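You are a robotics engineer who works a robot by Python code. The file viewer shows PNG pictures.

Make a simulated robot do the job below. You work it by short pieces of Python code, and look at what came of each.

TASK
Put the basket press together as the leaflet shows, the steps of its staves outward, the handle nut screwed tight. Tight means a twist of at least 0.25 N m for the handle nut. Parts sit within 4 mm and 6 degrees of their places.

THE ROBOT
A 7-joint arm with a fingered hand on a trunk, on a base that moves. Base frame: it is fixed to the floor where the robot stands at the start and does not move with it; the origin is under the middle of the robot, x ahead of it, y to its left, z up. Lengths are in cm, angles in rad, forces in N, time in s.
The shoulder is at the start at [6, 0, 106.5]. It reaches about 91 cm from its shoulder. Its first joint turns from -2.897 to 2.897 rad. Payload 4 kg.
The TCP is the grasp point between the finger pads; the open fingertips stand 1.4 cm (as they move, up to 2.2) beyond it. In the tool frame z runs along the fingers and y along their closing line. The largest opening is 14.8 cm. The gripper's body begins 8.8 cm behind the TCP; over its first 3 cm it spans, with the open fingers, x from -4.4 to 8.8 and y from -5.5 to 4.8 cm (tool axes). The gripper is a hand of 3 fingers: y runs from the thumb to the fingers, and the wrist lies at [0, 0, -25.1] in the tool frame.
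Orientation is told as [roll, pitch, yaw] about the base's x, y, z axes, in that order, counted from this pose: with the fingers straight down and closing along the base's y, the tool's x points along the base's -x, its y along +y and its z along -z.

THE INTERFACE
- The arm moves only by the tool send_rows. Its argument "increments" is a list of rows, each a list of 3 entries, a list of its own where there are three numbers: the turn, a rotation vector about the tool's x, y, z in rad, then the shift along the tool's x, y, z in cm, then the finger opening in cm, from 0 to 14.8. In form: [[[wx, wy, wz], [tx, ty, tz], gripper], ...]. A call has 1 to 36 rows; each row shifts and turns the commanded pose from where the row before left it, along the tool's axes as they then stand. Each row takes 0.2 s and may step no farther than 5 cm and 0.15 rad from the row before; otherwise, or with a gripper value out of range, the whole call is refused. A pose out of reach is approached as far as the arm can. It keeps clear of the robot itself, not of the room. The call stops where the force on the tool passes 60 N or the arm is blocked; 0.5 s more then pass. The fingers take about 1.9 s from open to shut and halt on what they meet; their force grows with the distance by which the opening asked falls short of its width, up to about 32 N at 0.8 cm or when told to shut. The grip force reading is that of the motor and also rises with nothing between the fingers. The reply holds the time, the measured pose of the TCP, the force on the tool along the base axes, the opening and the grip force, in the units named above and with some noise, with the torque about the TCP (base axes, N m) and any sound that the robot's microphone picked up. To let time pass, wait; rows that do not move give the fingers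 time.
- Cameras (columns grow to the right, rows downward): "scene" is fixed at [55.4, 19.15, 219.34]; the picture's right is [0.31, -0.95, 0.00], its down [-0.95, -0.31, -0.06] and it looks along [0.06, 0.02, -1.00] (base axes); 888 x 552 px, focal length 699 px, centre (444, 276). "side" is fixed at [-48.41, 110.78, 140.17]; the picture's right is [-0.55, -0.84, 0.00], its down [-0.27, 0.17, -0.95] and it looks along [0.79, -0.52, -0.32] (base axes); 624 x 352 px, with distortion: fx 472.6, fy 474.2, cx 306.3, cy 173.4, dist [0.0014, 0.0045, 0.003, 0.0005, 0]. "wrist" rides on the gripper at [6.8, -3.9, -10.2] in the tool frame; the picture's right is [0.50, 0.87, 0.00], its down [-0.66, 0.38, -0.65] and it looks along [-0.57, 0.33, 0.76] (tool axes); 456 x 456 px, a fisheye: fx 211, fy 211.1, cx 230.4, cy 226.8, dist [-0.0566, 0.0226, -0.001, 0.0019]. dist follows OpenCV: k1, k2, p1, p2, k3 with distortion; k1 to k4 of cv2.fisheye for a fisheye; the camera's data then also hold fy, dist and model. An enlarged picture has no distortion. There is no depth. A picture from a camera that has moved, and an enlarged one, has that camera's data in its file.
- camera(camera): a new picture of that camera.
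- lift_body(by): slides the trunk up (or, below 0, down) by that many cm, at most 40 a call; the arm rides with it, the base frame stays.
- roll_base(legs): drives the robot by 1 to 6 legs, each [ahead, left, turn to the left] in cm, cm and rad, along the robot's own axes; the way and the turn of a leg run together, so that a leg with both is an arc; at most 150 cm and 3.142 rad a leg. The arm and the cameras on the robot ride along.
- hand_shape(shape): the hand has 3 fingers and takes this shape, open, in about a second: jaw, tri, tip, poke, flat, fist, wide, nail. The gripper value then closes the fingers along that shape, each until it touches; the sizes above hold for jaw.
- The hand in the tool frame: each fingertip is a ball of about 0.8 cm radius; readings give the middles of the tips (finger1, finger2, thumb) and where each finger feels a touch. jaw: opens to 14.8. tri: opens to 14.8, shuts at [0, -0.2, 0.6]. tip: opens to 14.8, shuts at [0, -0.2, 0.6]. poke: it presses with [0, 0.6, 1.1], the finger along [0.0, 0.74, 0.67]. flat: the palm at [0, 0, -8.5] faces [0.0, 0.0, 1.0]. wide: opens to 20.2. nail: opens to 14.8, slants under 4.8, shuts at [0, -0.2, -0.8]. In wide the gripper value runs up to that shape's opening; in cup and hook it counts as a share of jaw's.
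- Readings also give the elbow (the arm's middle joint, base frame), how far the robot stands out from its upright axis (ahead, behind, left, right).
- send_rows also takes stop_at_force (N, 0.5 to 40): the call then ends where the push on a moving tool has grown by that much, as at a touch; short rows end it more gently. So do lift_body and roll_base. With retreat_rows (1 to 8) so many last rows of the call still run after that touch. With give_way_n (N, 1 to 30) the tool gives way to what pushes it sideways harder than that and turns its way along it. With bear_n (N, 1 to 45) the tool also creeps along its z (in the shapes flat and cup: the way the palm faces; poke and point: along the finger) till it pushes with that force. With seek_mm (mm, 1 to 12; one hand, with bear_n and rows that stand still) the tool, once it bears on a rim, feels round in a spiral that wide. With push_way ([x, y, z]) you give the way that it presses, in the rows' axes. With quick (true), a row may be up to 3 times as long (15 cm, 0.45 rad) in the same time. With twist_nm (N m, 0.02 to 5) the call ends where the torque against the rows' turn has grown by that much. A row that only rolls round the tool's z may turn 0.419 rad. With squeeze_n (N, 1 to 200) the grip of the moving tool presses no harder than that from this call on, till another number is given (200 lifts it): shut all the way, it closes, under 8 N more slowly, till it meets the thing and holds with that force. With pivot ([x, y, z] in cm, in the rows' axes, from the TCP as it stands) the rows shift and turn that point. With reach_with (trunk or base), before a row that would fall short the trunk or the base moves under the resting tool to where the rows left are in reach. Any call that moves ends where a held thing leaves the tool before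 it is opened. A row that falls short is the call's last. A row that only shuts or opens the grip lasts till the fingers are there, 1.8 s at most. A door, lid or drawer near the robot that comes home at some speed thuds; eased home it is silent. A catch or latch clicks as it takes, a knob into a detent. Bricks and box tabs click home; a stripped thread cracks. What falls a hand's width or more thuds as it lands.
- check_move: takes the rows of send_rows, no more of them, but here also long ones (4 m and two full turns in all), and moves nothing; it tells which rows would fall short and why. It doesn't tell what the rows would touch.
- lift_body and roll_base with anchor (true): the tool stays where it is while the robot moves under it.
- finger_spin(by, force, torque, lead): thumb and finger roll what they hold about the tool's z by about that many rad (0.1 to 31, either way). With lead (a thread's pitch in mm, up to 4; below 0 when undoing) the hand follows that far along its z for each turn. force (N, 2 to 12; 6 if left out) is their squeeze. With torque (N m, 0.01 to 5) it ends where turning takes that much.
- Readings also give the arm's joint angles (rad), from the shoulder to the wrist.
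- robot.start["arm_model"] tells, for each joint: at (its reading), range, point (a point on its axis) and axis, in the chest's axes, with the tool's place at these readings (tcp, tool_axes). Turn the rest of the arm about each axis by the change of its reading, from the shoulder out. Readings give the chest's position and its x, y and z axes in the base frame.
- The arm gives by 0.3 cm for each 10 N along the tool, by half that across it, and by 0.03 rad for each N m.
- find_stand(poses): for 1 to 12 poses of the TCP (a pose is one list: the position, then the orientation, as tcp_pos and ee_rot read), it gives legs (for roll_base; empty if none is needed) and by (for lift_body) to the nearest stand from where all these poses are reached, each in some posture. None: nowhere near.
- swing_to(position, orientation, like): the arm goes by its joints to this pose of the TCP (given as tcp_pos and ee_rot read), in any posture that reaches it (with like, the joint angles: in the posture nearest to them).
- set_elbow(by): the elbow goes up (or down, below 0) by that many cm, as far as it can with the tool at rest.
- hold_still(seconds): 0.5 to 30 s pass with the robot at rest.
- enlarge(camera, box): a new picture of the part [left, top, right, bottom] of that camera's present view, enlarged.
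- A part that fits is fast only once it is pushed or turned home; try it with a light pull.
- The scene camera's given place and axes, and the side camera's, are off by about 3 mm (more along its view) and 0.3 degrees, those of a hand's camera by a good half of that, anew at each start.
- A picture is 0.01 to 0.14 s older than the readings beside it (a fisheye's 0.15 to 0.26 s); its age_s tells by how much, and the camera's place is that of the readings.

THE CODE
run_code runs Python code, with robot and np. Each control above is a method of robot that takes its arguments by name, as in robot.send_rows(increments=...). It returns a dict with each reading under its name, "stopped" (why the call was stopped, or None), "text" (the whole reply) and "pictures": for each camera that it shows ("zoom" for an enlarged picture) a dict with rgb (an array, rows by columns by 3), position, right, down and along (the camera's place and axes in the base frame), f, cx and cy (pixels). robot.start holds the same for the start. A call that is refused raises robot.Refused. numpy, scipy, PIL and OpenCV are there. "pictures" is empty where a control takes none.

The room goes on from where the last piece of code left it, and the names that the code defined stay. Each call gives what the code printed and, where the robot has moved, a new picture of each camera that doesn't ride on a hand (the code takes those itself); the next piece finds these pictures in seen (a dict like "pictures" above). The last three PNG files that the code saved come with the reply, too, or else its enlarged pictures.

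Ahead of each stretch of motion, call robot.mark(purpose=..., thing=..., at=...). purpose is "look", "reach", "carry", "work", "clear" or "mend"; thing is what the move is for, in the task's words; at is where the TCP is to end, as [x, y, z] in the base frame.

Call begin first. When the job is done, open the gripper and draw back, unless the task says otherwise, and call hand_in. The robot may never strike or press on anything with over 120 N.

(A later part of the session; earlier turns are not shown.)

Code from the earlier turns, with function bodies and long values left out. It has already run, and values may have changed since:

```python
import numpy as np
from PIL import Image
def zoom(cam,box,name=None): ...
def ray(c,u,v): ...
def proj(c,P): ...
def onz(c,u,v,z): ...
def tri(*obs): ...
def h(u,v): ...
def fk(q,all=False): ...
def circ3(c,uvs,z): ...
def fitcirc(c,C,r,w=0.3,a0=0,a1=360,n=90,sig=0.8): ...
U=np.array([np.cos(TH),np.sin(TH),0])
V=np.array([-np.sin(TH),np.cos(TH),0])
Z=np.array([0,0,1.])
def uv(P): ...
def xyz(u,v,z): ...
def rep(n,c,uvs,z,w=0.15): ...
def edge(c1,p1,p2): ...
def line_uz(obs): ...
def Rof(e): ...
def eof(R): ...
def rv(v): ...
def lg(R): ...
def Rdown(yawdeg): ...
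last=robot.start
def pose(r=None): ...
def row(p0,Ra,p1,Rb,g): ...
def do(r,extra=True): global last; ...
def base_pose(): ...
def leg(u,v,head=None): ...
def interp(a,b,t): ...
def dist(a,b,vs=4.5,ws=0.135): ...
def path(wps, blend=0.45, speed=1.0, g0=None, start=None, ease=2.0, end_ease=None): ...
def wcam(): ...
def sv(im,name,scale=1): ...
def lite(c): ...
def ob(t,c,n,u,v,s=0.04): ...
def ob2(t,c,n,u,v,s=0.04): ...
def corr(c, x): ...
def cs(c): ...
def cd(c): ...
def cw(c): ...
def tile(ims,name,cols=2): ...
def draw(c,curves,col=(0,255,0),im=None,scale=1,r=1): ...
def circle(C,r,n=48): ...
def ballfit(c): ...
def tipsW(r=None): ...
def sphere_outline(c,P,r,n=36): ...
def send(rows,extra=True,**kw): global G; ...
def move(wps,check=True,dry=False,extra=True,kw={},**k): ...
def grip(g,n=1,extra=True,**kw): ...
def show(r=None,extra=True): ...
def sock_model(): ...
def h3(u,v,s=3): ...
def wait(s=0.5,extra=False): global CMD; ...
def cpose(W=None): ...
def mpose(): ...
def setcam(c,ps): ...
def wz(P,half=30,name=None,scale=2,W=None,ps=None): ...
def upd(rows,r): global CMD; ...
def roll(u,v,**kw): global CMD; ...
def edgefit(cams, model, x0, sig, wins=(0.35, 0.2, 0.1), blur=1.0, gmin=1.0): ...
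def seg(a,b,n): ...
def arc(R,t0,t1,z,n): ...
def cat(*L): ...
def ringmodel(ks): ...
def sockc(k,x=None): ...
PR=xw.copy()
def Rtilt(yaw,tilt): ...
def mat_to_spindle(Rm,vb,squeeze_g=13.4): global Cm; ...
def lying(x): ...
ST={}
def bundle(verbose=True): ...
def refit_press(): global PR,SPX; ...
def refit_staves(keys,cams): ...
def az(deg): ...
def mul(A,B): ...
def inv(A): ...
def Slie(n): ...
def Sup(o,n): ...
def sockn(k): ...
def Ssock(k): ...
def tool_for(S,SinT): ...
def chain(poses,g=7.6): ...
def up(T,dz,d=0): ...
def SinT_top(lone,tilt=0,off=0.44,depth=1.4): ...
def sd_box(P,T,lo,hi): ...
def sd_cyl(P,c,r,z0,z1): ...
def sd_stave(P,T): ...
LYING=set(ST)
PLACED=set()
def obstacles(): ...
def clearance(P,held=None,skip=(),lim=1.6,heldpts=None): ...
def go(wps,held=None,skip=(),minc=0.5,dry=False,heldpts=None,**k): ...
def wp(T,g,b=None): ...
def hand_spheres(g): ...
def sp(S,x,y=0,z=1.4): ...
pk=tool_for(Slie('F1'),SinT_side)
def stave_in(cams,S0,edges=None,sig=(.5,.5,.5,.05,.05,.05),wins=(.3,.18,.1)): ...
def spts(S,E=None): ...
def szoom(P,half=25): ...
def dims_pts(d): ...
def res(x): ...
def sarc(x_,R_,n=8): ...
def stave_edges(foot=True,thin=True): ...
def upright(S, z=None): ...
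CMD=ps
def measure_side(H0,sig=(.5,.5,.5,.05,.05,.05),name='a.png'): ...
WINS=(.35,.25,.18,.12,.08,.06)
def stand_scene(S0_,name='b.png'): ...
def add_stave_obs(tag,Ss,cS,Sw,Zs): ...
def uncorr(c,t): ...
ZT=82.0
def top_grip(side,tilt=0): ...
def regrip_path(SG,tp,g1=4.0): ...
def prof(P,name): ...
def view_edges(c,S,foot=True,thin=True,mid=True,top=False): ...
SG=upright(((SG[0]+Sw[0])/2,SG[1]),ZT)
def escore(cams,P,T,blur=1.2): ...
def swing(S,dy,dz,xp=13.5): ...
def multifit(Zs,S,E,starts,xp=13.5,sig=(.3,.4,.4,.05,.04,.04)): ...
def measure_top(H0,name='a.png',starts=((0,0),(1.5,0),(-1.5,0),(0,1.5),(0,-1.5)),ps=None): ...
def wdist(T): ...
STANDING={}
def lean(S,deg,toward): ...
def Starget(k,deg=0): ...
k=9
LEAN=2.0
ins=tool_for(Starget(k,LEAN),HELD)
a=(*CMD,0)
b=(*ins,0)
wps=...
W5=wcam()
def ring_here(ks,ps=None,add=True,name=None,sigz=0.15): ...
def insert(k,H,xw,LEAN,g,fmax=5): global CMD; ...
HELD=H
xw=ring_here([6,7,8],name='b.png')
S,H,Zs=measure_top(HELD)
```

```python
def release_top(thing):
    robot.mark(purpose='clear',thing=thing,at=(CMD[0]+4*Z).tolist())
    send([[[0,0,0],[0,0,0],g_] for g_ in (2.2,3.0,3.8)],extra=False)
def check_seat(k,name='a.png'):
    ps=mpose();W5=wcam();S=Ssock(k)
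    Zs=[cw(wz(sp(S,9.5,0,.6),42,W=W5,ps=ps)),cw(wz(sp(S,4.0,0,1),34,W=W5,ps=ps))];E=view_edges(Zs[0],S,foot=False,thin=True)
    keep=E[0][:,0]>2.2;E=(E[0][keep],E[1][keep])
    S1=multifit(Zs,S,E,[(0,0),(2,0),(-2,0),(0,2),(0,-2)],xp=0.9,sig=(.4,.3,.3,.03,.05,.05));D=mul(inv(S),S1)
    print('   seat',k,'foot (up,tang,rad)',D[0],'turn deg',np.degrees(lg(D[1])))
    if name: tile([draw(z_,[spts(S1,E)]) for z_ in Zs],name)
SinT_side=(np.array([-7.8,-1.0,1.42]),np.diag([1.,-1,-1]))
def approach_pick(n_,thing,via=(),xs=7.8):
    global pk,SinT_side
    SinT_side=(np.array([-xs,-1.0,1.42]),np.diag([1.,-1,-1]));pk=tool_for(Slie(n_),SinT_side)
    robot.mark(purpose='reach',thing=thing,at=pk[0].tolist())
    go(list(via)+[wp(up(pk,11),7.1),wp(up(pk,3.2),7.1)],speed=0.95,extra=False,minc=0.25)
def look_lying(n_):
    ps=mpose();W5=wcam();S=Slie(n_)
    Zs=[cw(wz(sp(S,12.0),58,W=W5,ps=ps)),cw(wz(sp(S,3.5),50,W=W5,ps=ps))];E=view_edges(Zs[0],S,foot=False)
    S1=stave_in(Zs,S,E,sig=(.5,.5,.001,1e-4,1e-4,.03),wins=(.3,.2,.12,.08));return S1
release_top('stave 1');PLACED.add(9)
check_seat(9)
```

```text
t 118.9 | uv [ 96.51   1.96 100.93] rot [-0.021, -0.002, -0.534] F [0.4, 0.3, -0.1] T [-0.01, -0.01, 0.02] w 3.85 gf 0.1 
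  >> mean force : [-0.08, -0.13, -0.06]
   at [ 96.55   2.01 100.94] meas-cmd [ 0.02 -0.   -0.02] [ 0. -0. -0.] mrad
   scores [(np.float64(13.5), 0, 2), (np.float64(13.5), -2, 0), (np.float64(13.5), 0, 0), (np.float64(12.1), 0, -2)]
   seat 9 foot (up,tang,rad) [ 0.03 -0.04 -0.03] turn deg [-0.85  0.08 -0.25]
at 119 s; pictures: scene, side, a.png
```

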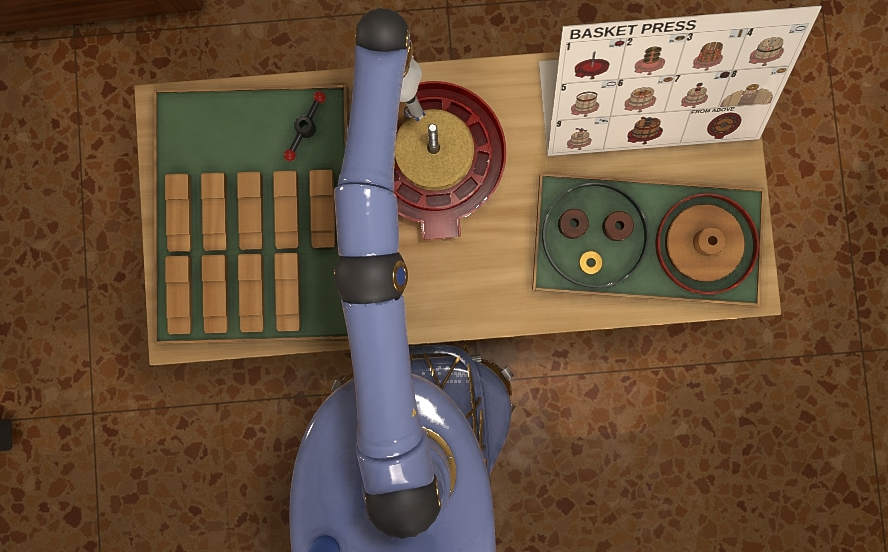

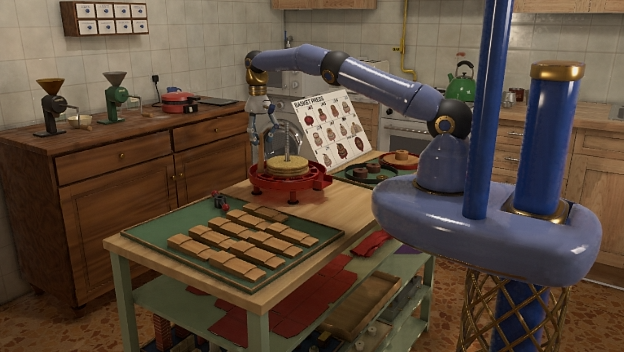

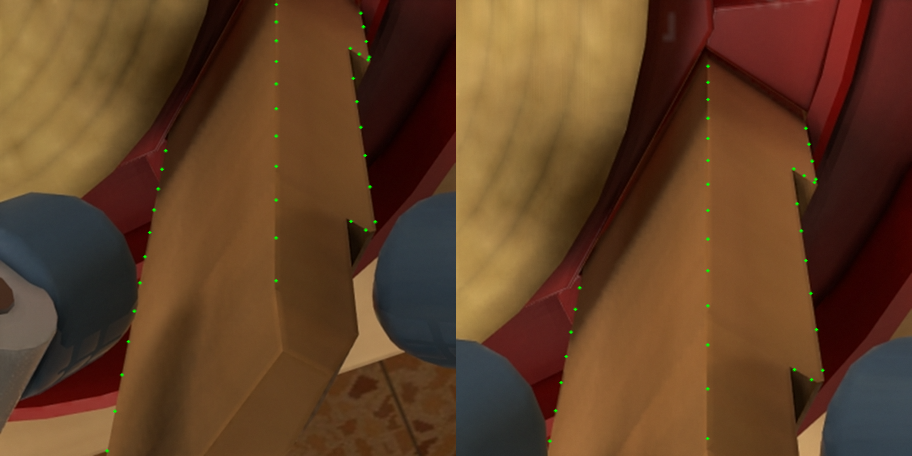

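```python
def relook(keys):
    for n_ in keys:
        S=Slie(n_);c=cs(szoom(sp(S,7.5),46));x0=ST[n_].copy()
        x,e,n=edgefit([c],lying,x0,[1,1,.001,.1],wins=(.25,.15,.08))
        ok=e<0.015 and n>=38
        print(n_,'moved',uv(x[:3]-x0[:3]),np.degrees(x[3]-x0[3]).round(2),e,n,'used' if ok else 'not used')
        if ok: ST[n_]=x
def stave_edges0():
    L=[]
    for s in (1,-1): L+=[seg([0.7,2.2*s,1.94],[4.8,2.2*s,1.94],6),seg([5.4,2.2*s,1.48],[11.5,2.2*s,1.48],8)]
    return cat(*L,sarc(5.0,10.23),sarc(11.9,9.72))
SE=stave_edges0()
bundle(['s8']);refit_press()
relook(['F2','F3','F4','F5','B2','B3','B4','B5'])
def pick_down(n_,sq=7):
    global pk
    wait(0.5);S1=look_lying(n_);S0_=Slie(n_)
    S1=((S1[0]*0.6+S0_[0]*0.4),S1[1]);pk=tool_for(S1,SinT_side)
    move([wp(up(pk,2.0),7.1),wp(up(pk,-0.45),7.1)],speed=0.3,kw=dict(stop_at_force=2.5),extra=False)
    if abs(CMD[0][2]-pk[0][2])>0.35: raise RuntimeError('not on the floor')
    grip(5.4,n=2,squeeze_n=sq);LYING.discard(n_)
    return mul(inv(mpose()),S1)
approach_pick('F2','stave 2',via=[wp(up(CMD,5.5,-0.2*U),3.8,0.3),(xyz(88,10,110),interp((*CMD,0),(*tool_for(Slie('F2'),SinT_side),0),0.3)[1],5)])
HELD=pick_down('F2')
```

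```text
scene [-0.14  0.06  0.26] [-0.11 -0.17 -0.12] +- [0.24 0.23 0.23] [0.1  0.1  0.07]
side [ 0.    0.01 -0.46] [ 0.04  0.16 -0.03] +- [0.21 0.26 0.3 ] [0.1  0.07 0.11]
wrist [ 0.01 -0.05 -0.05] [-0.14  0.08 -0.03] +- [0.09 0.08 0.09] [0.1 0.1 0.1]
s8 [92.12  5.22 89.41] +- [0.09 0.09 0.42] [0. 0.]
rms 0.021 max 0.088
press [89.41 -3.46 89.37] 23.08 0.057 spindle [ 89.44  -3.51 106.4 ]
F2 moved [-0.   -0.01 -0.  ] -0.06 0.008 44 used
F3 moved [ 0.   -0.01 -0.  ] -0.03 0.008 44 used
F4 moved [-0.01 -0.02 -0.  ] -0.05 0.008 44 used
F5 moved [-0.   -0.01 -0.  ] 0.01 0.008 44 used
B2 moved [-0.   -0.01 -0.  ] -0.06 0.004 44 used
B3 moved [-0.01 -0.01 -0.  ] -0.06 0.004 44 used
B4 moved [-0.01 -0.01 -0.  ] -0.01 0.006 44 used
B5 moved [-0.   -0.02 -0.  ] -0.03 0.005 44 used
15 rows; near: {('hand', 'spindle'): (0.98, 0.07), ('hand', 'stave9'): (0.08, 0.08), ('hand', 'F2'): (1.42, 1.0)}
Traceback (most recent call last):
  File "code76", line 24, in <module>
    approach_pick('F2','stave 2',via=[wp(up(CMD,5.5,-0.2*U),3.8,0.3),(xyz(88,10,110),interp((*CMD,0),(*tool_for(Slie('F2'),SinT_side),0),0.3)[1],5)])
    ~~~~~~~~~~~~~^^^^^^^^^^^^^^^^^^^^^^^^^^^^^^^^^^^^^^^^^^^^^^^^^^^^^^^^^^^^^^^^^^^^^^^^^^^^^^^^^^^^^^^^^^^^^^^^^^^^^^^^^^^^^^^^^^^^^^^^^^^^^^^^^^^^
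  File "code75", line 17, in approach_pick
    go(list(via)+[wp(up(pk,11),7.1),wp(up(pk,3.2),7.1)],speed=0.95,extra=False,minc=0.25)
    ~~^^^^^^^^^^^^^^^^^^^^^^^^^^^^^^^^^^^^^^^^^^^^^^^^^^^^^^^^^^^^^^^^^^^^^^^^^^^^^^^^^^^
  File "code57", line 50, in go
    if any(d<minc for d,_ in c.values()) and not dry: raise RuntimeError('clearance')
                                                      ^^^^^^^^^^^^^^^^^^^^^^^^^^^^^^^
RuntimeError: clearance
at 119 s; pictures: 414_zoom.png, 415_zoom.png, 416_zoom.png
```

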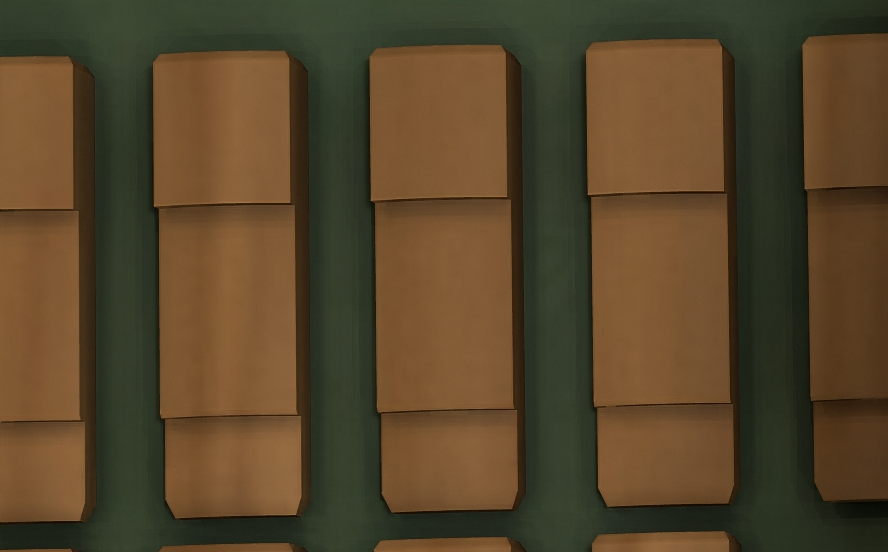

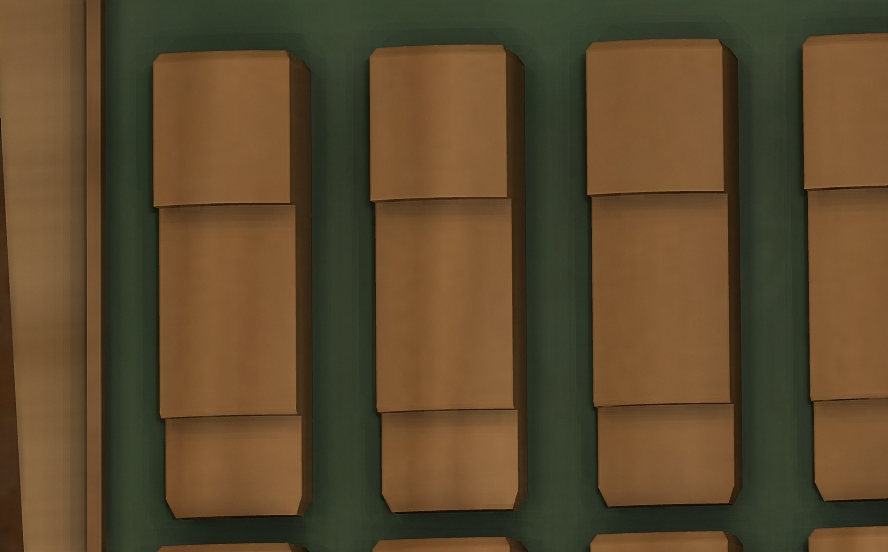

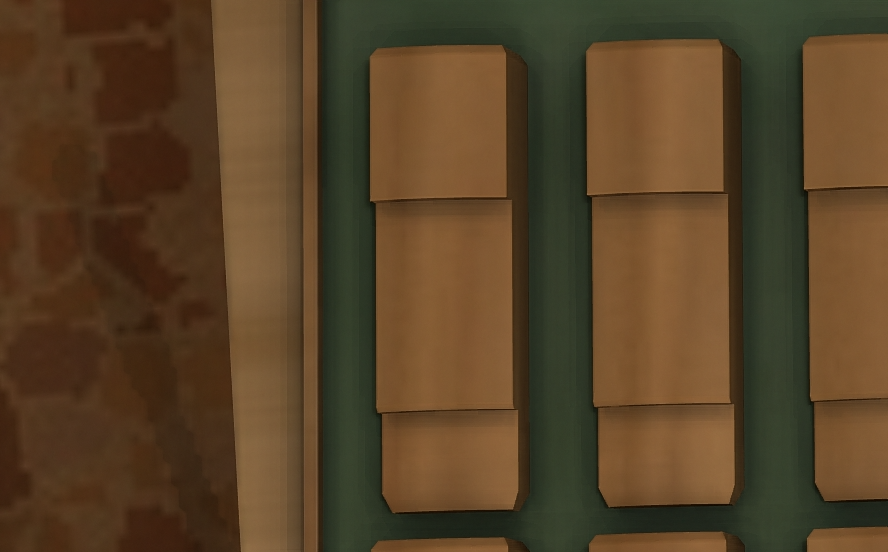

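```python
def nopic(): Image.new('RGB',(8,8)).save('none.png')
def depart(k,n_,d=0.3,g=4.2,via_uv=(88,10,110),fr=0.3):
    return [wp(up(CMD,1.5,d*sockn(k)),g,0.5),wp(up(CMD,6,d*sockn(k)*0.5),g,0.3),(xyz(*via_uv),interp((*CMD,0),(*tool_for(Slie(n_),SinT_side),0),fr)[1],5.5)]
approach_pick('F2','stave 2',via=depart(9,'F2'))
HELD=pick_down('F2');nopic()
```

```text
15 rows; near: {('hand', 'spindle'): (1.05, 0.02), ('hand', 'stave9'): (0.23, 0.02), ('hand', 'F2'): (1.42, 1.0)}
Traceback (most recent call last):
  File "code77", line 5, in <module>
    approach_pick('F2','stave 2',via=depart(9,'F2'))
    ~~~~~~~~~~~~~^^^^^^^^^^^^^^^^^^^^^^^^^^^^^^^^^^^
  File "code75", line 17, in approach_pick
    go(list(via)+[wp(up(pk,11),7.1),wp(up(pk,3.2),7.1)],speed=0.95,extra=False,minc=0.25)
    ~~^^^^^^^^^^^^^^^^^^^^^^^^^^^^^^^^^^^^^^^^^^^^^^^^^^^^^^^^^^^^^^^^^^^^^^^^^^^^^^^^^^^
  File "code57", line 50, in go
    if any(d<minc for d,_ in c.values()) and not dry: raise RuntimeError('clearance')
                                                      ^^^^^^^^^^^^^^^^^^^^^^^^^^^^^^^
RuntimeError: clearance
at 119 s; pictures: none, as the robot has not moved
```

```python
def go(wps,held=None,skip=(),minc=0.5,dry=False,heldpts=None,**k):
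    kk={a:b for a,b in k.items() if a in ('blend','speed','ease','end_ease')}
    rows,P=path(wps,start=CMD,**kk);c=clearance(P,held,skip,heldpts=heldpts);c0=clearance([P[0],P[0]],held,skip,heldpts=heldpts)
    print(len(rows),'rows; near:',{f'{a}-{b}':v for (a,b),v in c.items()})
    if any(d<min(minc,c0.get(key,(9,))[0]-0.05) for key,(d,_) in c.items()) and not dry: raise RuntimeError('clearance')
    return move(wps,dry=dry,**k)
approach_pick('F2','stave 2',via=depart(9,'F2'))
HELD=pick_down('F2');nopic()
```

```text
15 rows; near: {'hand-spindle': (1.05, 0.02), 'hand-stave9': (0.23, 0.02), 'hand-F2': (1.42, 1.0)}
t 122.4 | uv [65.28 28.02 87.82] rot [0.003, 0.002, 0.34] F [-0.7, 0.1, -0.1] T [0.0, -0.03, -0.01] w 7.06 gf 0.1 
   at [65.23 27.93 87.76] meas-cmd [-0.17 -0.03  0.27] [ 4.  1. -1.] mrad
t 122.9 | uv [65.22 27.94 87.78] rot [0.005, 0.001, 0.34] F [-0.2, 0.3, 0.5] T [0.03, 0.0, 0.01] w 7.06 gf 0.0 
  >> mean force : [-0.05, -0.15, 0.24]
   stave fit: shift [-0.14  0.   -0.  ] turn deg [-0.   -0.    0.06] res 0.02 53
t 125.3 | uv [65.47 27.93 84.33] rot [0.005, 0.001, 0.34] F [-0.7, -0.6, 4.0] T [0.08, 0.03, -0.01] w 7.04 gf 0.0 | STOP: stopped in row 5: the force on the tool changed by as much as was asked; the commanded pose now lies on the row's line, as far along as the tool got
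  >> touch : [[3.74, 2.12, 1.5], [-3.81, 1.98, 1.46], None]
t 126.7 | uv [65.54 27.83 84.24] rot [-0.003, 0.001, 0.341] F [-0.4, 0.1, 2.1] T [-0.02, -0.04, -0.02] w 5.63 gf 7.4 
  tips [[2.71, 1.83, 0.51], [-2.65, 1.83, 0.49], [0.0, -3.78, 0.57]] q [-0.749, 0.726, -0.159, 2.047, 0.274, 0.393, -1.148] chest [ 26.68   4.89 115.14] head -0.2
  >> mean force : [-0.13, 0.16, 2.56]
  >> touch : [[2.74, 1.21, 0.54], [-2.72, 1.27, 0.52], [0.0, -3.25, 0.58]]
   at [65.6  27.84 84.25] meas-cmd [ 0.01  0.03 -0.11] [-8.  2.  2.] mrad
at 127 s; pictures: scene, side, none.png
```

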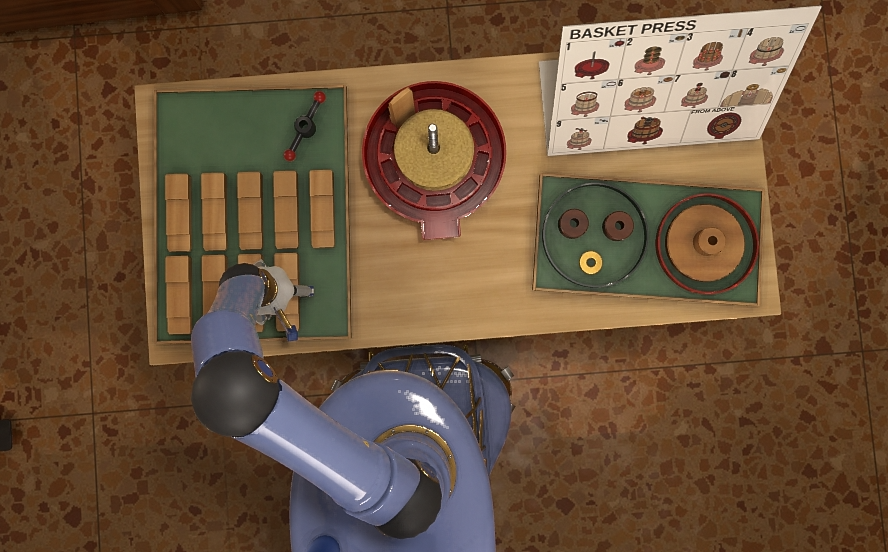

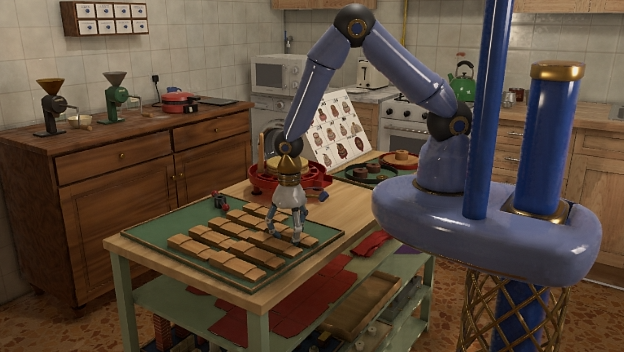

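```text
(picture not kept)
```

```python
def measure_side(H0,name='a.png',starts=((0,0),(-2.5,0),(-5,0),(2,0))):
    ps=mpose();W5=wcam();S=mul(ps,H0)
    Zs=[cw(wz(sp(S,12.0),62,W=W5,ps=ps)),cw(wz(sp(S,3.0),50,W=W5,ps=ps))];E=view_edges(Zs[0],S)
    S=multifit(Zs,S,E,starts,xp=9.5,sig=(.4,.4,.5,.06,.05,.04));H=mul(inv(ps),S)
    print('   in hand',H[0],np.degrees(lg(SinT_side[1].T@H[1])),'foot',uv(S[0]),'axis',uv(S[1][:,0]).round(3).tolist(),'n az',np.degrees(np.arctan2(*uv(S[1][:,2])[1::-1])).round(1))
    if name: tile([draw(z_,[spts(S,E)]) for z_ in Zs],name)
    return S,H
STAGE={'A':Sup(xyz(63.5,-14,ZT),az(90)),'B':Sup(xyz(63.5,6,ZT),az(-90))}
def to_stage(side,thing):
    global HELD
    st=tool_for(STAGE[side],HELD);robot.mark(purpose='carry',thing=thing,at=st[0].tolist())
    a=(*CMD,0);b=(*st,0);m1=interp(a,b,0.12);m2=interp(a,b,0.9)
    go([wp(up(CMD,4),5.4),(np.r_[m1[0][:2],94.0],m1[1],5.4),(np.r_[m2[0][:2],96],m2[1],5.4),wp(up(st,1.8),5.4)],held=HELD,skip=('trayL',),speed=0.9,ease=3,extra=False)
    if last['stopped']: raise RuntimeError('stopped')
    wait(0.5);S,HELD=measure_side(HELD);return S
S=to_stage('A','stave 2')
```

```text
22 rows; near: {'hand-table': (1.16, 0.01), 'held-table': (1.12, 0.01), 'hand-F3': (0.58, 0.01), 'held-B2': (0.95, 0.01)}
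t 131.6 | uv [ 62.55 -12.43  91.26] rot [2.396, 1.569, -1.923] F [0.5, 1.3, -0.7] T [0.0, -0.01, -0.01] w 5.53 gf 6.0 
  >> touch : [[2.54, 1.21, 0.59], [-2.47, 1.22, 0.34], [0.04, -3.17, 0.58]]
   at [ 62.55 -12.48  91.2 ] meas-cmd [-0.05  0.14 -0.28] [ 1.  1. -2.] mrad
t 132.1 | uv [ 62.55 -12.42  91.27] rot [1.627, 1.571, -2.693] F [0.0, -0.3, -0.8] T [-0.01, 0.0, 0.01] w 5.53 gf 6.3 
  >> mean force : [0.25, -0.15, -0.39]
  >> touch : [[2.48, 1.22, 0.44], [-2.5, 1.2, 0.52], [0.02, -3.2, 0.62]]
   scores [(np.float64(14.4), -2.5, 0), (np.float64(14.3), 2, 0), (np.float64(14.3), 0, 0), (np.float64(13.9), -5, 0)]
   in hand [-7.72 -0.99  1.48] [-0.12 -0.19 -0.21] foot [ 63.54 -13.94  83.48] axis [-0.004, 0.003, 1.0] n az 89.9
at 132 s; pictures: scene, side, a.png
```

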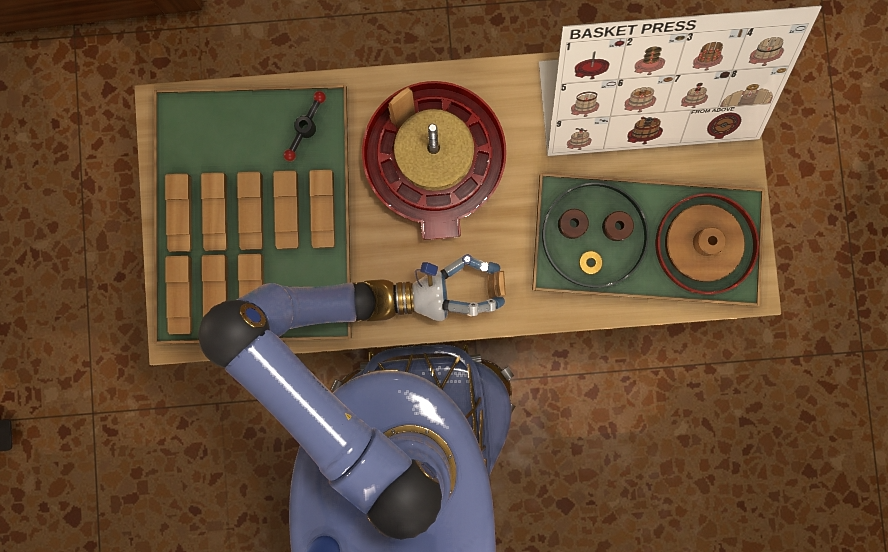

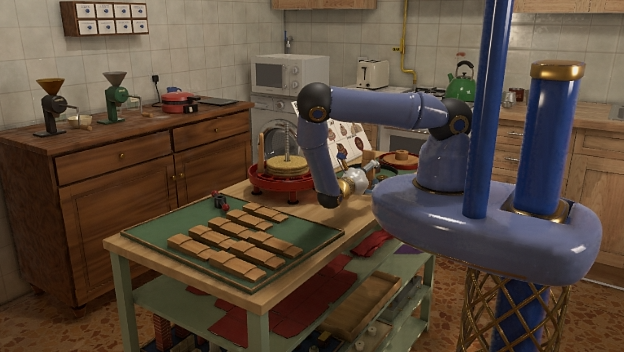

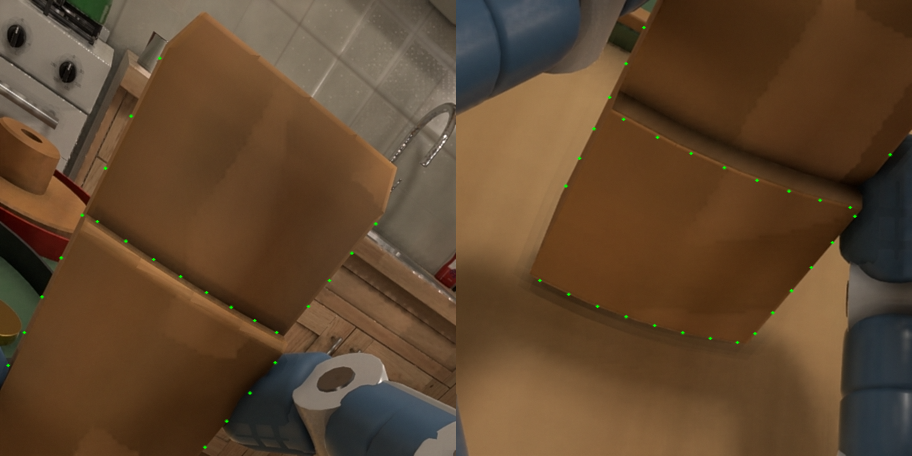

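```python
def stand_down(S,thing):
    global CMD,SG,STANDING
    st=tool_for(upright(S,ZT),HELD);CMD=mpose()
    move([wp(up(st,0.6),5.4),wp(up(st,-0.5),5.4)],speed=0.2,kw=dict(stop_at_force=1.8),extra=False)
    fz=mul(mpose(),HELD)[0][2];print('   foot z',fz.round(2))
    if not last['stopped'] or abs(fz-ZT)>0.3: raise RuntimeError('no table contact')
    robot.mark(purpose='clear',thing=thing,at=(CMD[0]-3*CMD[1][:,2]).tolist())
    send([[[0,0,0],[0,0,0],g_] for g_ in (6.4,7.1,7.8,8.4,8.4)],extra=False)
    Sw,_=measure_side(HELD,name=None,starts=((0,0),(2,0),(-2,0)))
    if Sw[1][2,0]<0.9995: raise RuntimeError('not plumb')
    SG=upright(Sw,ZT);STANDING={'standing':SG}
def top_grip(lone,outside,roll=0):
    H=SinT_top(lone,2.7,0.6,1.2) if outside else SinT_top(lone+180,-2.7,-0.6,1.2)
    return H
def regrip(HT,thing,g1=4.0):
    global SG,HELD
    tp=tool_for(SG,HT);robot.mark(purpose='reach',thing=thing,at=tp[0].tolist())
    w=regrip_path(SG,tp,g1);rows,P=path(w,start=CMD);pf=prof(P,'standing');print('   gap',pf)
    if min(pf[3:])<0.95: raise RuntimeError('gap')
    go(w,extra=False,minc=0.4);wait(0.5)
    ps=mpose();Zs=[cw(wz(sp(SG,10.5,0,.6),46,ps=ps)),cw(wz(sp(SG,3.0,0,1),34,ps=ps))];E=view_edges(Zs[0],SG)
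    Sw=stave_in(Zs,SG,E,sig=(.2,.5,.5,.05,1e-4,1e-4),wins=WINS)
    tile([draw(z_,[spts(Sw,E)]) for z_ in Zs],'a.png')
    if np.linalg.norm(Sw[0]-SG[0])>0.3: raise RuntimeError('stave not where expected')
    SG=upright(((SG[0]+Sw[0])/2,Sw[1]),ZT)
def pinch(HT,sq=9):
    global HELD,STANDING
    tp=tool_for(SG,HT)
    move([wp(tp,3.4)],speed=0.35,extra=False)
    grip(0.0,n=2,squeeze_n=sq);STANDING={}
    wait(0.5)
    S,HELD,_=measure_top(HT,starts=[(a,b) for a in (-3,-1.5,0,1.5,3) for b in (-1,1)]);return S
stand_down(S,'stave 2')
HT=top_grip(30,True)
print('reach',[wdist(up(tool_for(Starget(0,l),HT),2.7)) for l in (0,1,2)])
regrip(HT,'stave 2')
```

```text
t 133.8 | uv [ 62.54 -12.44  89.55] rot [-2.613, 1.572, -0.649] F [0.6, -0.9, 0.3] T [0.04, 0.0, -0.02] w 5.61 gf 6.5 | STOP: stopped in row 5: the force on the tool changed by as much as was asked; the commanded pose now lies on the row's line, as far along as the tool got
  >> touch : [[2.53, 1.06, 0.39], [-2.5, 1.09, 0.42], [0.01, -3.26, 0.62]]
   foot z 81.84
t 136.3 | uv [ 62.54 -12.44  89.55] rot [2.034, 1.571, -2.286] F [0.7, 0.7, -0.8] T [0.0, -0.01, 0.0] w 8.28 gf 0.1 
  >> mean force : [-0.25, -0.01, 0.03]
   at [ 62.55 -12.36  89.57] meas-cmd [-0.  0.  0.] [-0. -0. -0.] mrad
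   scores [(np.float64(14.8), 0, 0), (np.float64(14.8), 2, 0), (np.float64(14.8), -2, 0)]
   in hand [-7.66 -0.99  1.45] [-0.55 -0.04 -0.1 ] foot [ 63.53 -13.81  81.9 ] axis [-0.001, -0.0, 1.0] n az 89.5
reach [65.52, 64.87, 64.21]
   gap [0.5, 0.5, 1.8, 2.0, 1.8, 1.8, 1.7, 1.5, 1.6, 1.9, 2.3, 2.7, 2.9, 3.2, 3.3, 3.1, 2.5, 2.1, 1.9, 2.1, 2.4, 2.2, 1.6, 1.5]
23 rows; near: {'hand-table': (0.74, 0.01), 'hand-standing': (0.46, 0.01)}
t 141.5 | uv [ 63.79 -14.04  99.3 ] rot [0.019, 0.042, -0.666] F [-0.2, 0.0, -0.1] T [0.0, -0.02, 0.01] w 3.87 gf 0.1 
   at [ 63.79 -13.99  99.39] meas-cmd [ 0.26 -0.16 -0.01] [-2.  3. -2.] mrad
t 142.0 | uv [ 63.78 -14.04  99.3 ] rot [0.019, 0.042, -0.666] F [0.1, -0.5, 0.1] T [0.02, -0.02, -0.02] w 3.87 gf 0.0 
  >> mean force : [0.0, 0.03, -0.13]
   stave fit: shift [ 0.28  0.14 -0.09] turn deg [-0.86 -0.   -0.  ] res 0.006 141
Traceback (most recent call last):
  File "code80", line 37, in <module>
    regrip(HT,'stave 2')
    ~~~~~~^^^^^^^^^^^^^^
  File "code80", line 25, in regrip
    if np.linalg.norm(Sw[0]-SG[0])>0.3: raise RuntimeError('stave not where expected')
                                        ^^^^^^^^^^^^^^^^^^^^^^^^^^^^^^^^^^^^^^^^^^^^^^
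RuntimeError: stave not where expected
at 142 s; pictures: scene, side, a.png
```

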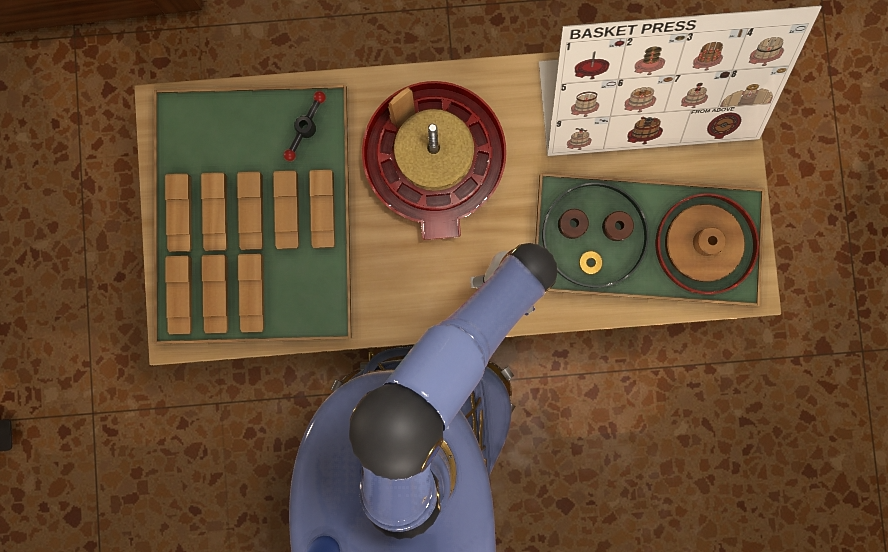

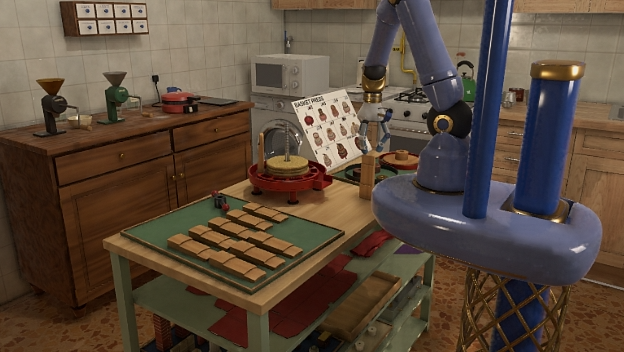

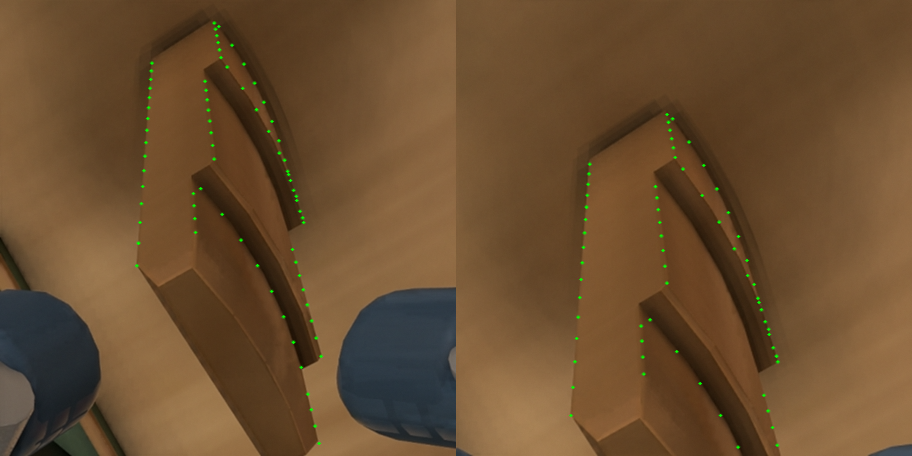

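```python
_ve=view_edges
def view_edges(c,S,foot=True,thin=True,mid=True,top=False):
    E=_ve(c,S,foot,thin,mid,top);q=S[1].T@(c['position']-S[0]);L=[E]
    if q[2]>1 and not top:
        for s in (1,-1):
            if q[1]*s>3.5:
                L+=[seg([5,2.2*s,1.52],[5,2.2*s,1.9],3),seg([11.9,2.2*s,1.08],[11.9,2.2*s,1.3],2)]
                if foot: L+=[seg([.3,2.2*s,.15],[.3,2.2*s,1.8],6)]
    return cat(*L)
def regrip(HT,thing,g1=4.0):
    global SG,HELD
    tp=tool_for(SG,HT);robot.mark(purpose='reach',thing=thing,at=tp[0].tolist())
    w=regrip_path(SG,tp,g1);rows,P=path(w,start=CMD);pf=prof(P,'standing');print('   gap',min(pf[3:]))
    if min(pf[3:])<0.95: raise RuntimeError('gap')
    go(w,extra=False,minc=0.4);wait(0.5);look_standing()
def look_standing():
    global SG
    ps=mpose();Zs=[cw(wz(sp(SG,10.5,0,.6),46,ps=ps)),cw(wz(sp(SG,3.0,0,1),34,ps=ps))];E=view_edges(Zs[0],SG)
    Sw=stave_in(Zs,SG,E,sig=(.1,.5,.5,.05,1e-4,1e-4),wins=WINS)
    tile([draw(z_,[spts(Sw,E)]) for z_ in Zs],'a.png')
    if np.linalg.norm((Sw[0]-SG[0])[:2])>0.35: raise RuntimeError('stave not where expected')
    SG=upright(((SG[0]+Sw[0])/2,Sw[1]),ZT)
ZT=81.95
look_standing()
S=pinch(HT)
```

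```text
stave fit: shift [ 0.11  0.15 -0.1 ] turn deg [-0.8 -0.  -0. ] res 0.008 163
t 143.4 | uv [ 63.76 -13.87  95.91] rot [0.016, 0.044, -0.672] F [0.0, -0.2, 0.3] T [0.0, 0.0, 0.02] w 3.38 gf 0.0 
   at [ 63.67 -13.89  95.97] meas-cmd [ 0.07 -0.01  0.22] [0. 7. 6.] mrad
t 144.9 | uv [ 63.76 -13.87  95.92] rot [0.016, 0.044, -0.672] F [-0.3, -0.2, -0.3] T [-0.02, -0.02, 0.0] w 1.45 gf 8.7 
  tips [[1.73, 0.88, 0.6], [-0.92, 0.45, 0.58], [0.03, -1.69, 0.59]] q [0.023, 0.436, -0.628, 2.169, 0.457, 0.695, -1.485] chest [ 26.74   4.9  115.45] head -0.2
  >> mean force : [-0.06, -0.14, 0.24]
  >> touch : [[1.31, 0.58, 0.59], [-0.28, 0.67, 0.59], [0.67, -1.21, 0.59]]
   at [ 63.67 -13.89  95.98] meas-cmd [ 0.03 -0.    0.12] [-0.  3.  3.] mrad
t 145.4 | uv [ 63.76 -13.87  95.91] rot [0.016, 0.044, -0.672] F [-0.6, -0.6, 0.0] T [0.01, -0.02, 0.01] w 1.39 gf 9.0 
  >> mean force : [0.3, 0.24, -0.08]
  >> touch : [[1.18, 0.63, 0.63], [-0.18, 0.11, 0.46], [0.25, -0.69, 0.38]]
   scores [(np.float64(11.7), -1.5, -1), (np.float64(11.7), -1.5, 1), (np.float64(11.6), 1.5, 1), (np.float64(11.5), 0, -1)]
   foot [ 63.7  -14.28  82.16] axis [-0.012, 0.038, 0.999] n az 87.7 | in tool: grip [0.67 0.25 0.38] axis [0.083, 0.025, -0.996]
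at 145 s; pictures: scene, side, a.png
```

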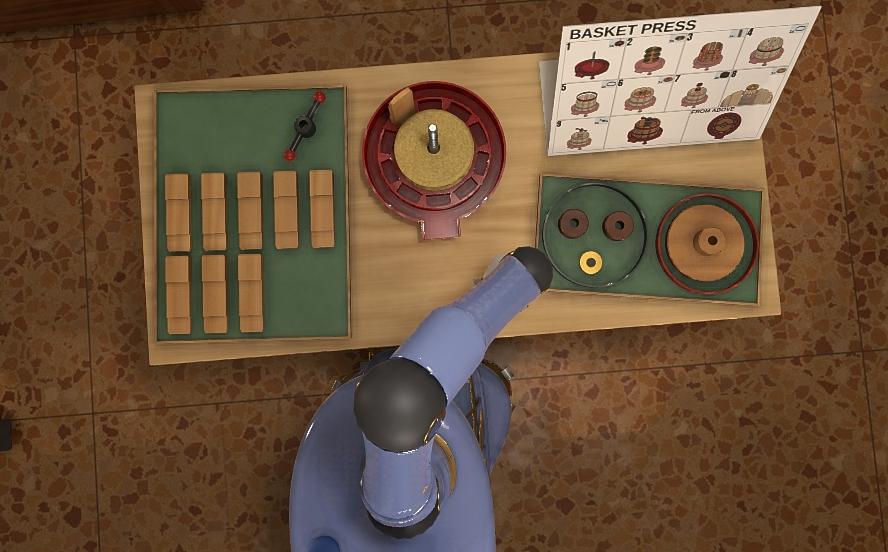

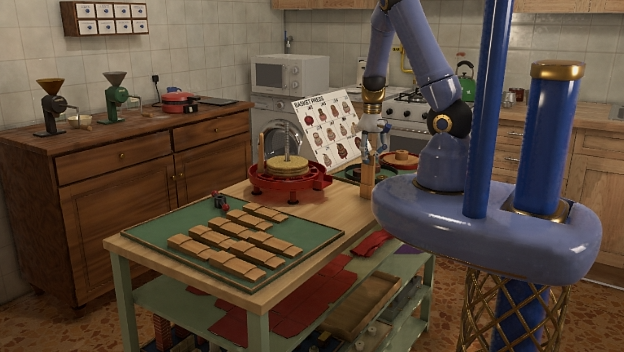

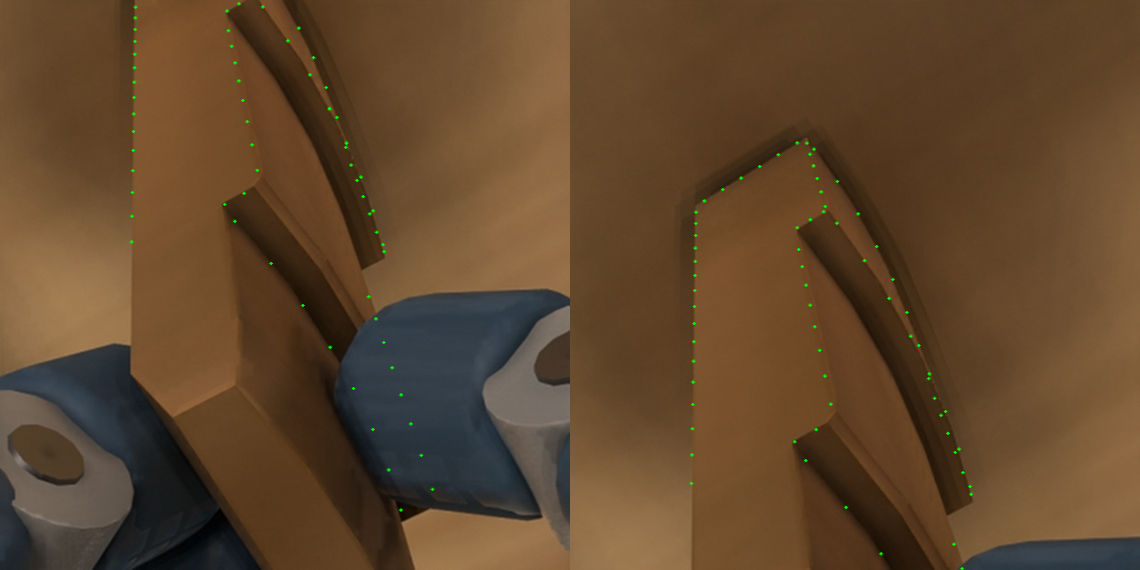

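```python
def carry_top(k,LEAN,vias,thing,minc=0.4):
    global HELD
    ins=tool_for(Starget(k,LEAN),HELD);print('   wrist dist',[wdist(up(ins,d)) for d in (0,2.7)])
    robot.mark(purpose='carry',thing=thing,at=ins[0].tolist())
    a=(*CMD,0);b=(*ins,0)
    wps=[(CMD[0]+7*Z,interp(a,b,0.04)[1],0)]+[(xyz(*q),interp(a,b,f)[1],0) for q,f in vias]+[wp(up(ins,2.8),0)]
    go(wps,held=HELD,skip=('table','base'),speed=0.8,ease=3,minc=minc,extra=False)
    if last['stopped']: raise RuntimeError('stopped')
    wait(0.5);S,HELD,_=measure_top(HELD,starts=[(a_,b_) for a_ in (-3,-1.5,0,1.5,3) for b_ in (-1,1)]);return S
LEAN=0.0
S=carry_top(0,LEAN,[((80,-13,109.5),0.65),((94.5,-12.5,107.0),0.97)],'stave 2')
W5=wcam();sv(W5['rgb'],'b.png',1.3)
```

```text
wrist dist [64.09, 64.6]
20 rows; near: {'held-mats': (-0.64, 0.84), 'held-stave9': (0.8, 1.0)}
Traceback (most recent call last):
  File "code82", line 12, in <module>
    S=carry_top(0,LEAN,[((80,-13,109.5),0.65),((94.5,-12.5,107.0),0.97)],'stave 2')
  File "code82", line 8, in carry_top
    go(wps,held=HELD,skip=('table','base'),speed=0.8,ease=3,minc=minc,extra=False)
    ~~^^^^^^^^^^^^^^^^^^^^^^^^^^^^^^^^^^^^^^^^^^^^^^^^^^^^^^^^^^^^^^^^^^^^^^^^^^^^
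  File "code78", line 6, in go
    if any(d<min(minc,c0.get(key,(9,))[0]-0.05) for key,(d,_) in c.items()) and not dry: raise RuntimeError('clearance')
                                                                                         ^^^^^^^^^^^^^^^^^^^^^^^^^^^^^^^
RuntimeError: clearance
at 145 s; pictures: none, as the robot has not moved
```

```python
def carry_top(k,LEAN,vias,thing,minc=0.4,last_off=None,dry=False):
    global HELD
    ins=tool_for(Starget(k,LEAN),HELD);print('   wrist dist',[wdist(up(ins,d)) for d in (0,2.7,6.5)])
    robot.mark(purpose='carry',thing=thing,at=ins[0].tolist())
    a=(*CMD,0);b=(*ins,0)
    wps=[(CMD[0]+7*Z,interp(a,b,0.04)[1],0)]+[(xyz(*q),interp(a,b,f)[1],0) for q,f in vias]+([wp(up(ins,0,last_off),0)] if last_off is not None else [])+[wp(up(ins,2.8),0)]
    go(wps,held=HELD,skip=('table','base'),speed=0.8,ease=3,minc=minc,extra=False,dry=dry)
    if dry: return
    if last['stopped']: raise RuntimeError('stopped')
    wait(0.5);S,HELD,_=measure_top(HELD,starts=[(a_,b_) for a_ in (-3,-1.5,0,1.5,3) for b_ in (-1,1)]);return S
S=carry_top(0,LEAN,[((80,-13,109.5),0.65),((93,-11.5,108.5),0.95)],'stave 2',last_off=6.8*Z-1.6*V+0.1*U)
W5=wcam();sv(W5['rgb'],'b.png',1.3)
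```

```text
wrist dist [64.09, 64.6, 65.51]
20 rows; near: {'held-mats': (0.47, 0.89), 'held-stave9': (0.8, 1.0)}
t 149.9 | uv [ 97.53  -3.5  104.32] rot [0.025, 0.085, -2.189] F [-0.9, 0.3, -1.4] T [-0.02, -0.01, -0.01] w 1.42 gf 9.2 
  >> touch : [[1.25, 0.65, 0.63], [-0.22, 0.11, 0.51], [0.19, -0.69, 0.41]]
   at [ 97.45  -3.54 104.34] meas-cmd [ 0.09 -0.03  0.16] [-0. -0.  3.] mrad
t 150.4 | uv [ 97.55  -3.52 104.32] rot [0.026, 0.085, -2.189] F [-0.1, -0.9, 0.0] T [-0.01, 0.04, 0.02] w 1.42 gf 9.1 
  >> mean force : [0.48, 0.4, -0.86]
  >> touch : [[1.25, 0.58, 0.54], [-0.23, 0.02, 0.48], [0.18, -0.7, 0.45]]
   scores [(np.float64(12.9), -1.5, -1), (np.float64(12.9), 0, -1), (np.float64(12.5), 0, 1), (np.float64(12.5), -1.5, 1)]
   foot [97.46 -3.4  90.85] axis [0.015, 0.003, 1.0] n az 0.5 | in tool: grip [0.79 0.26 0.08] axis [0.098, 0.032, -0.995]
at 150 s; pictures: scene, side, a.png, b.png
```

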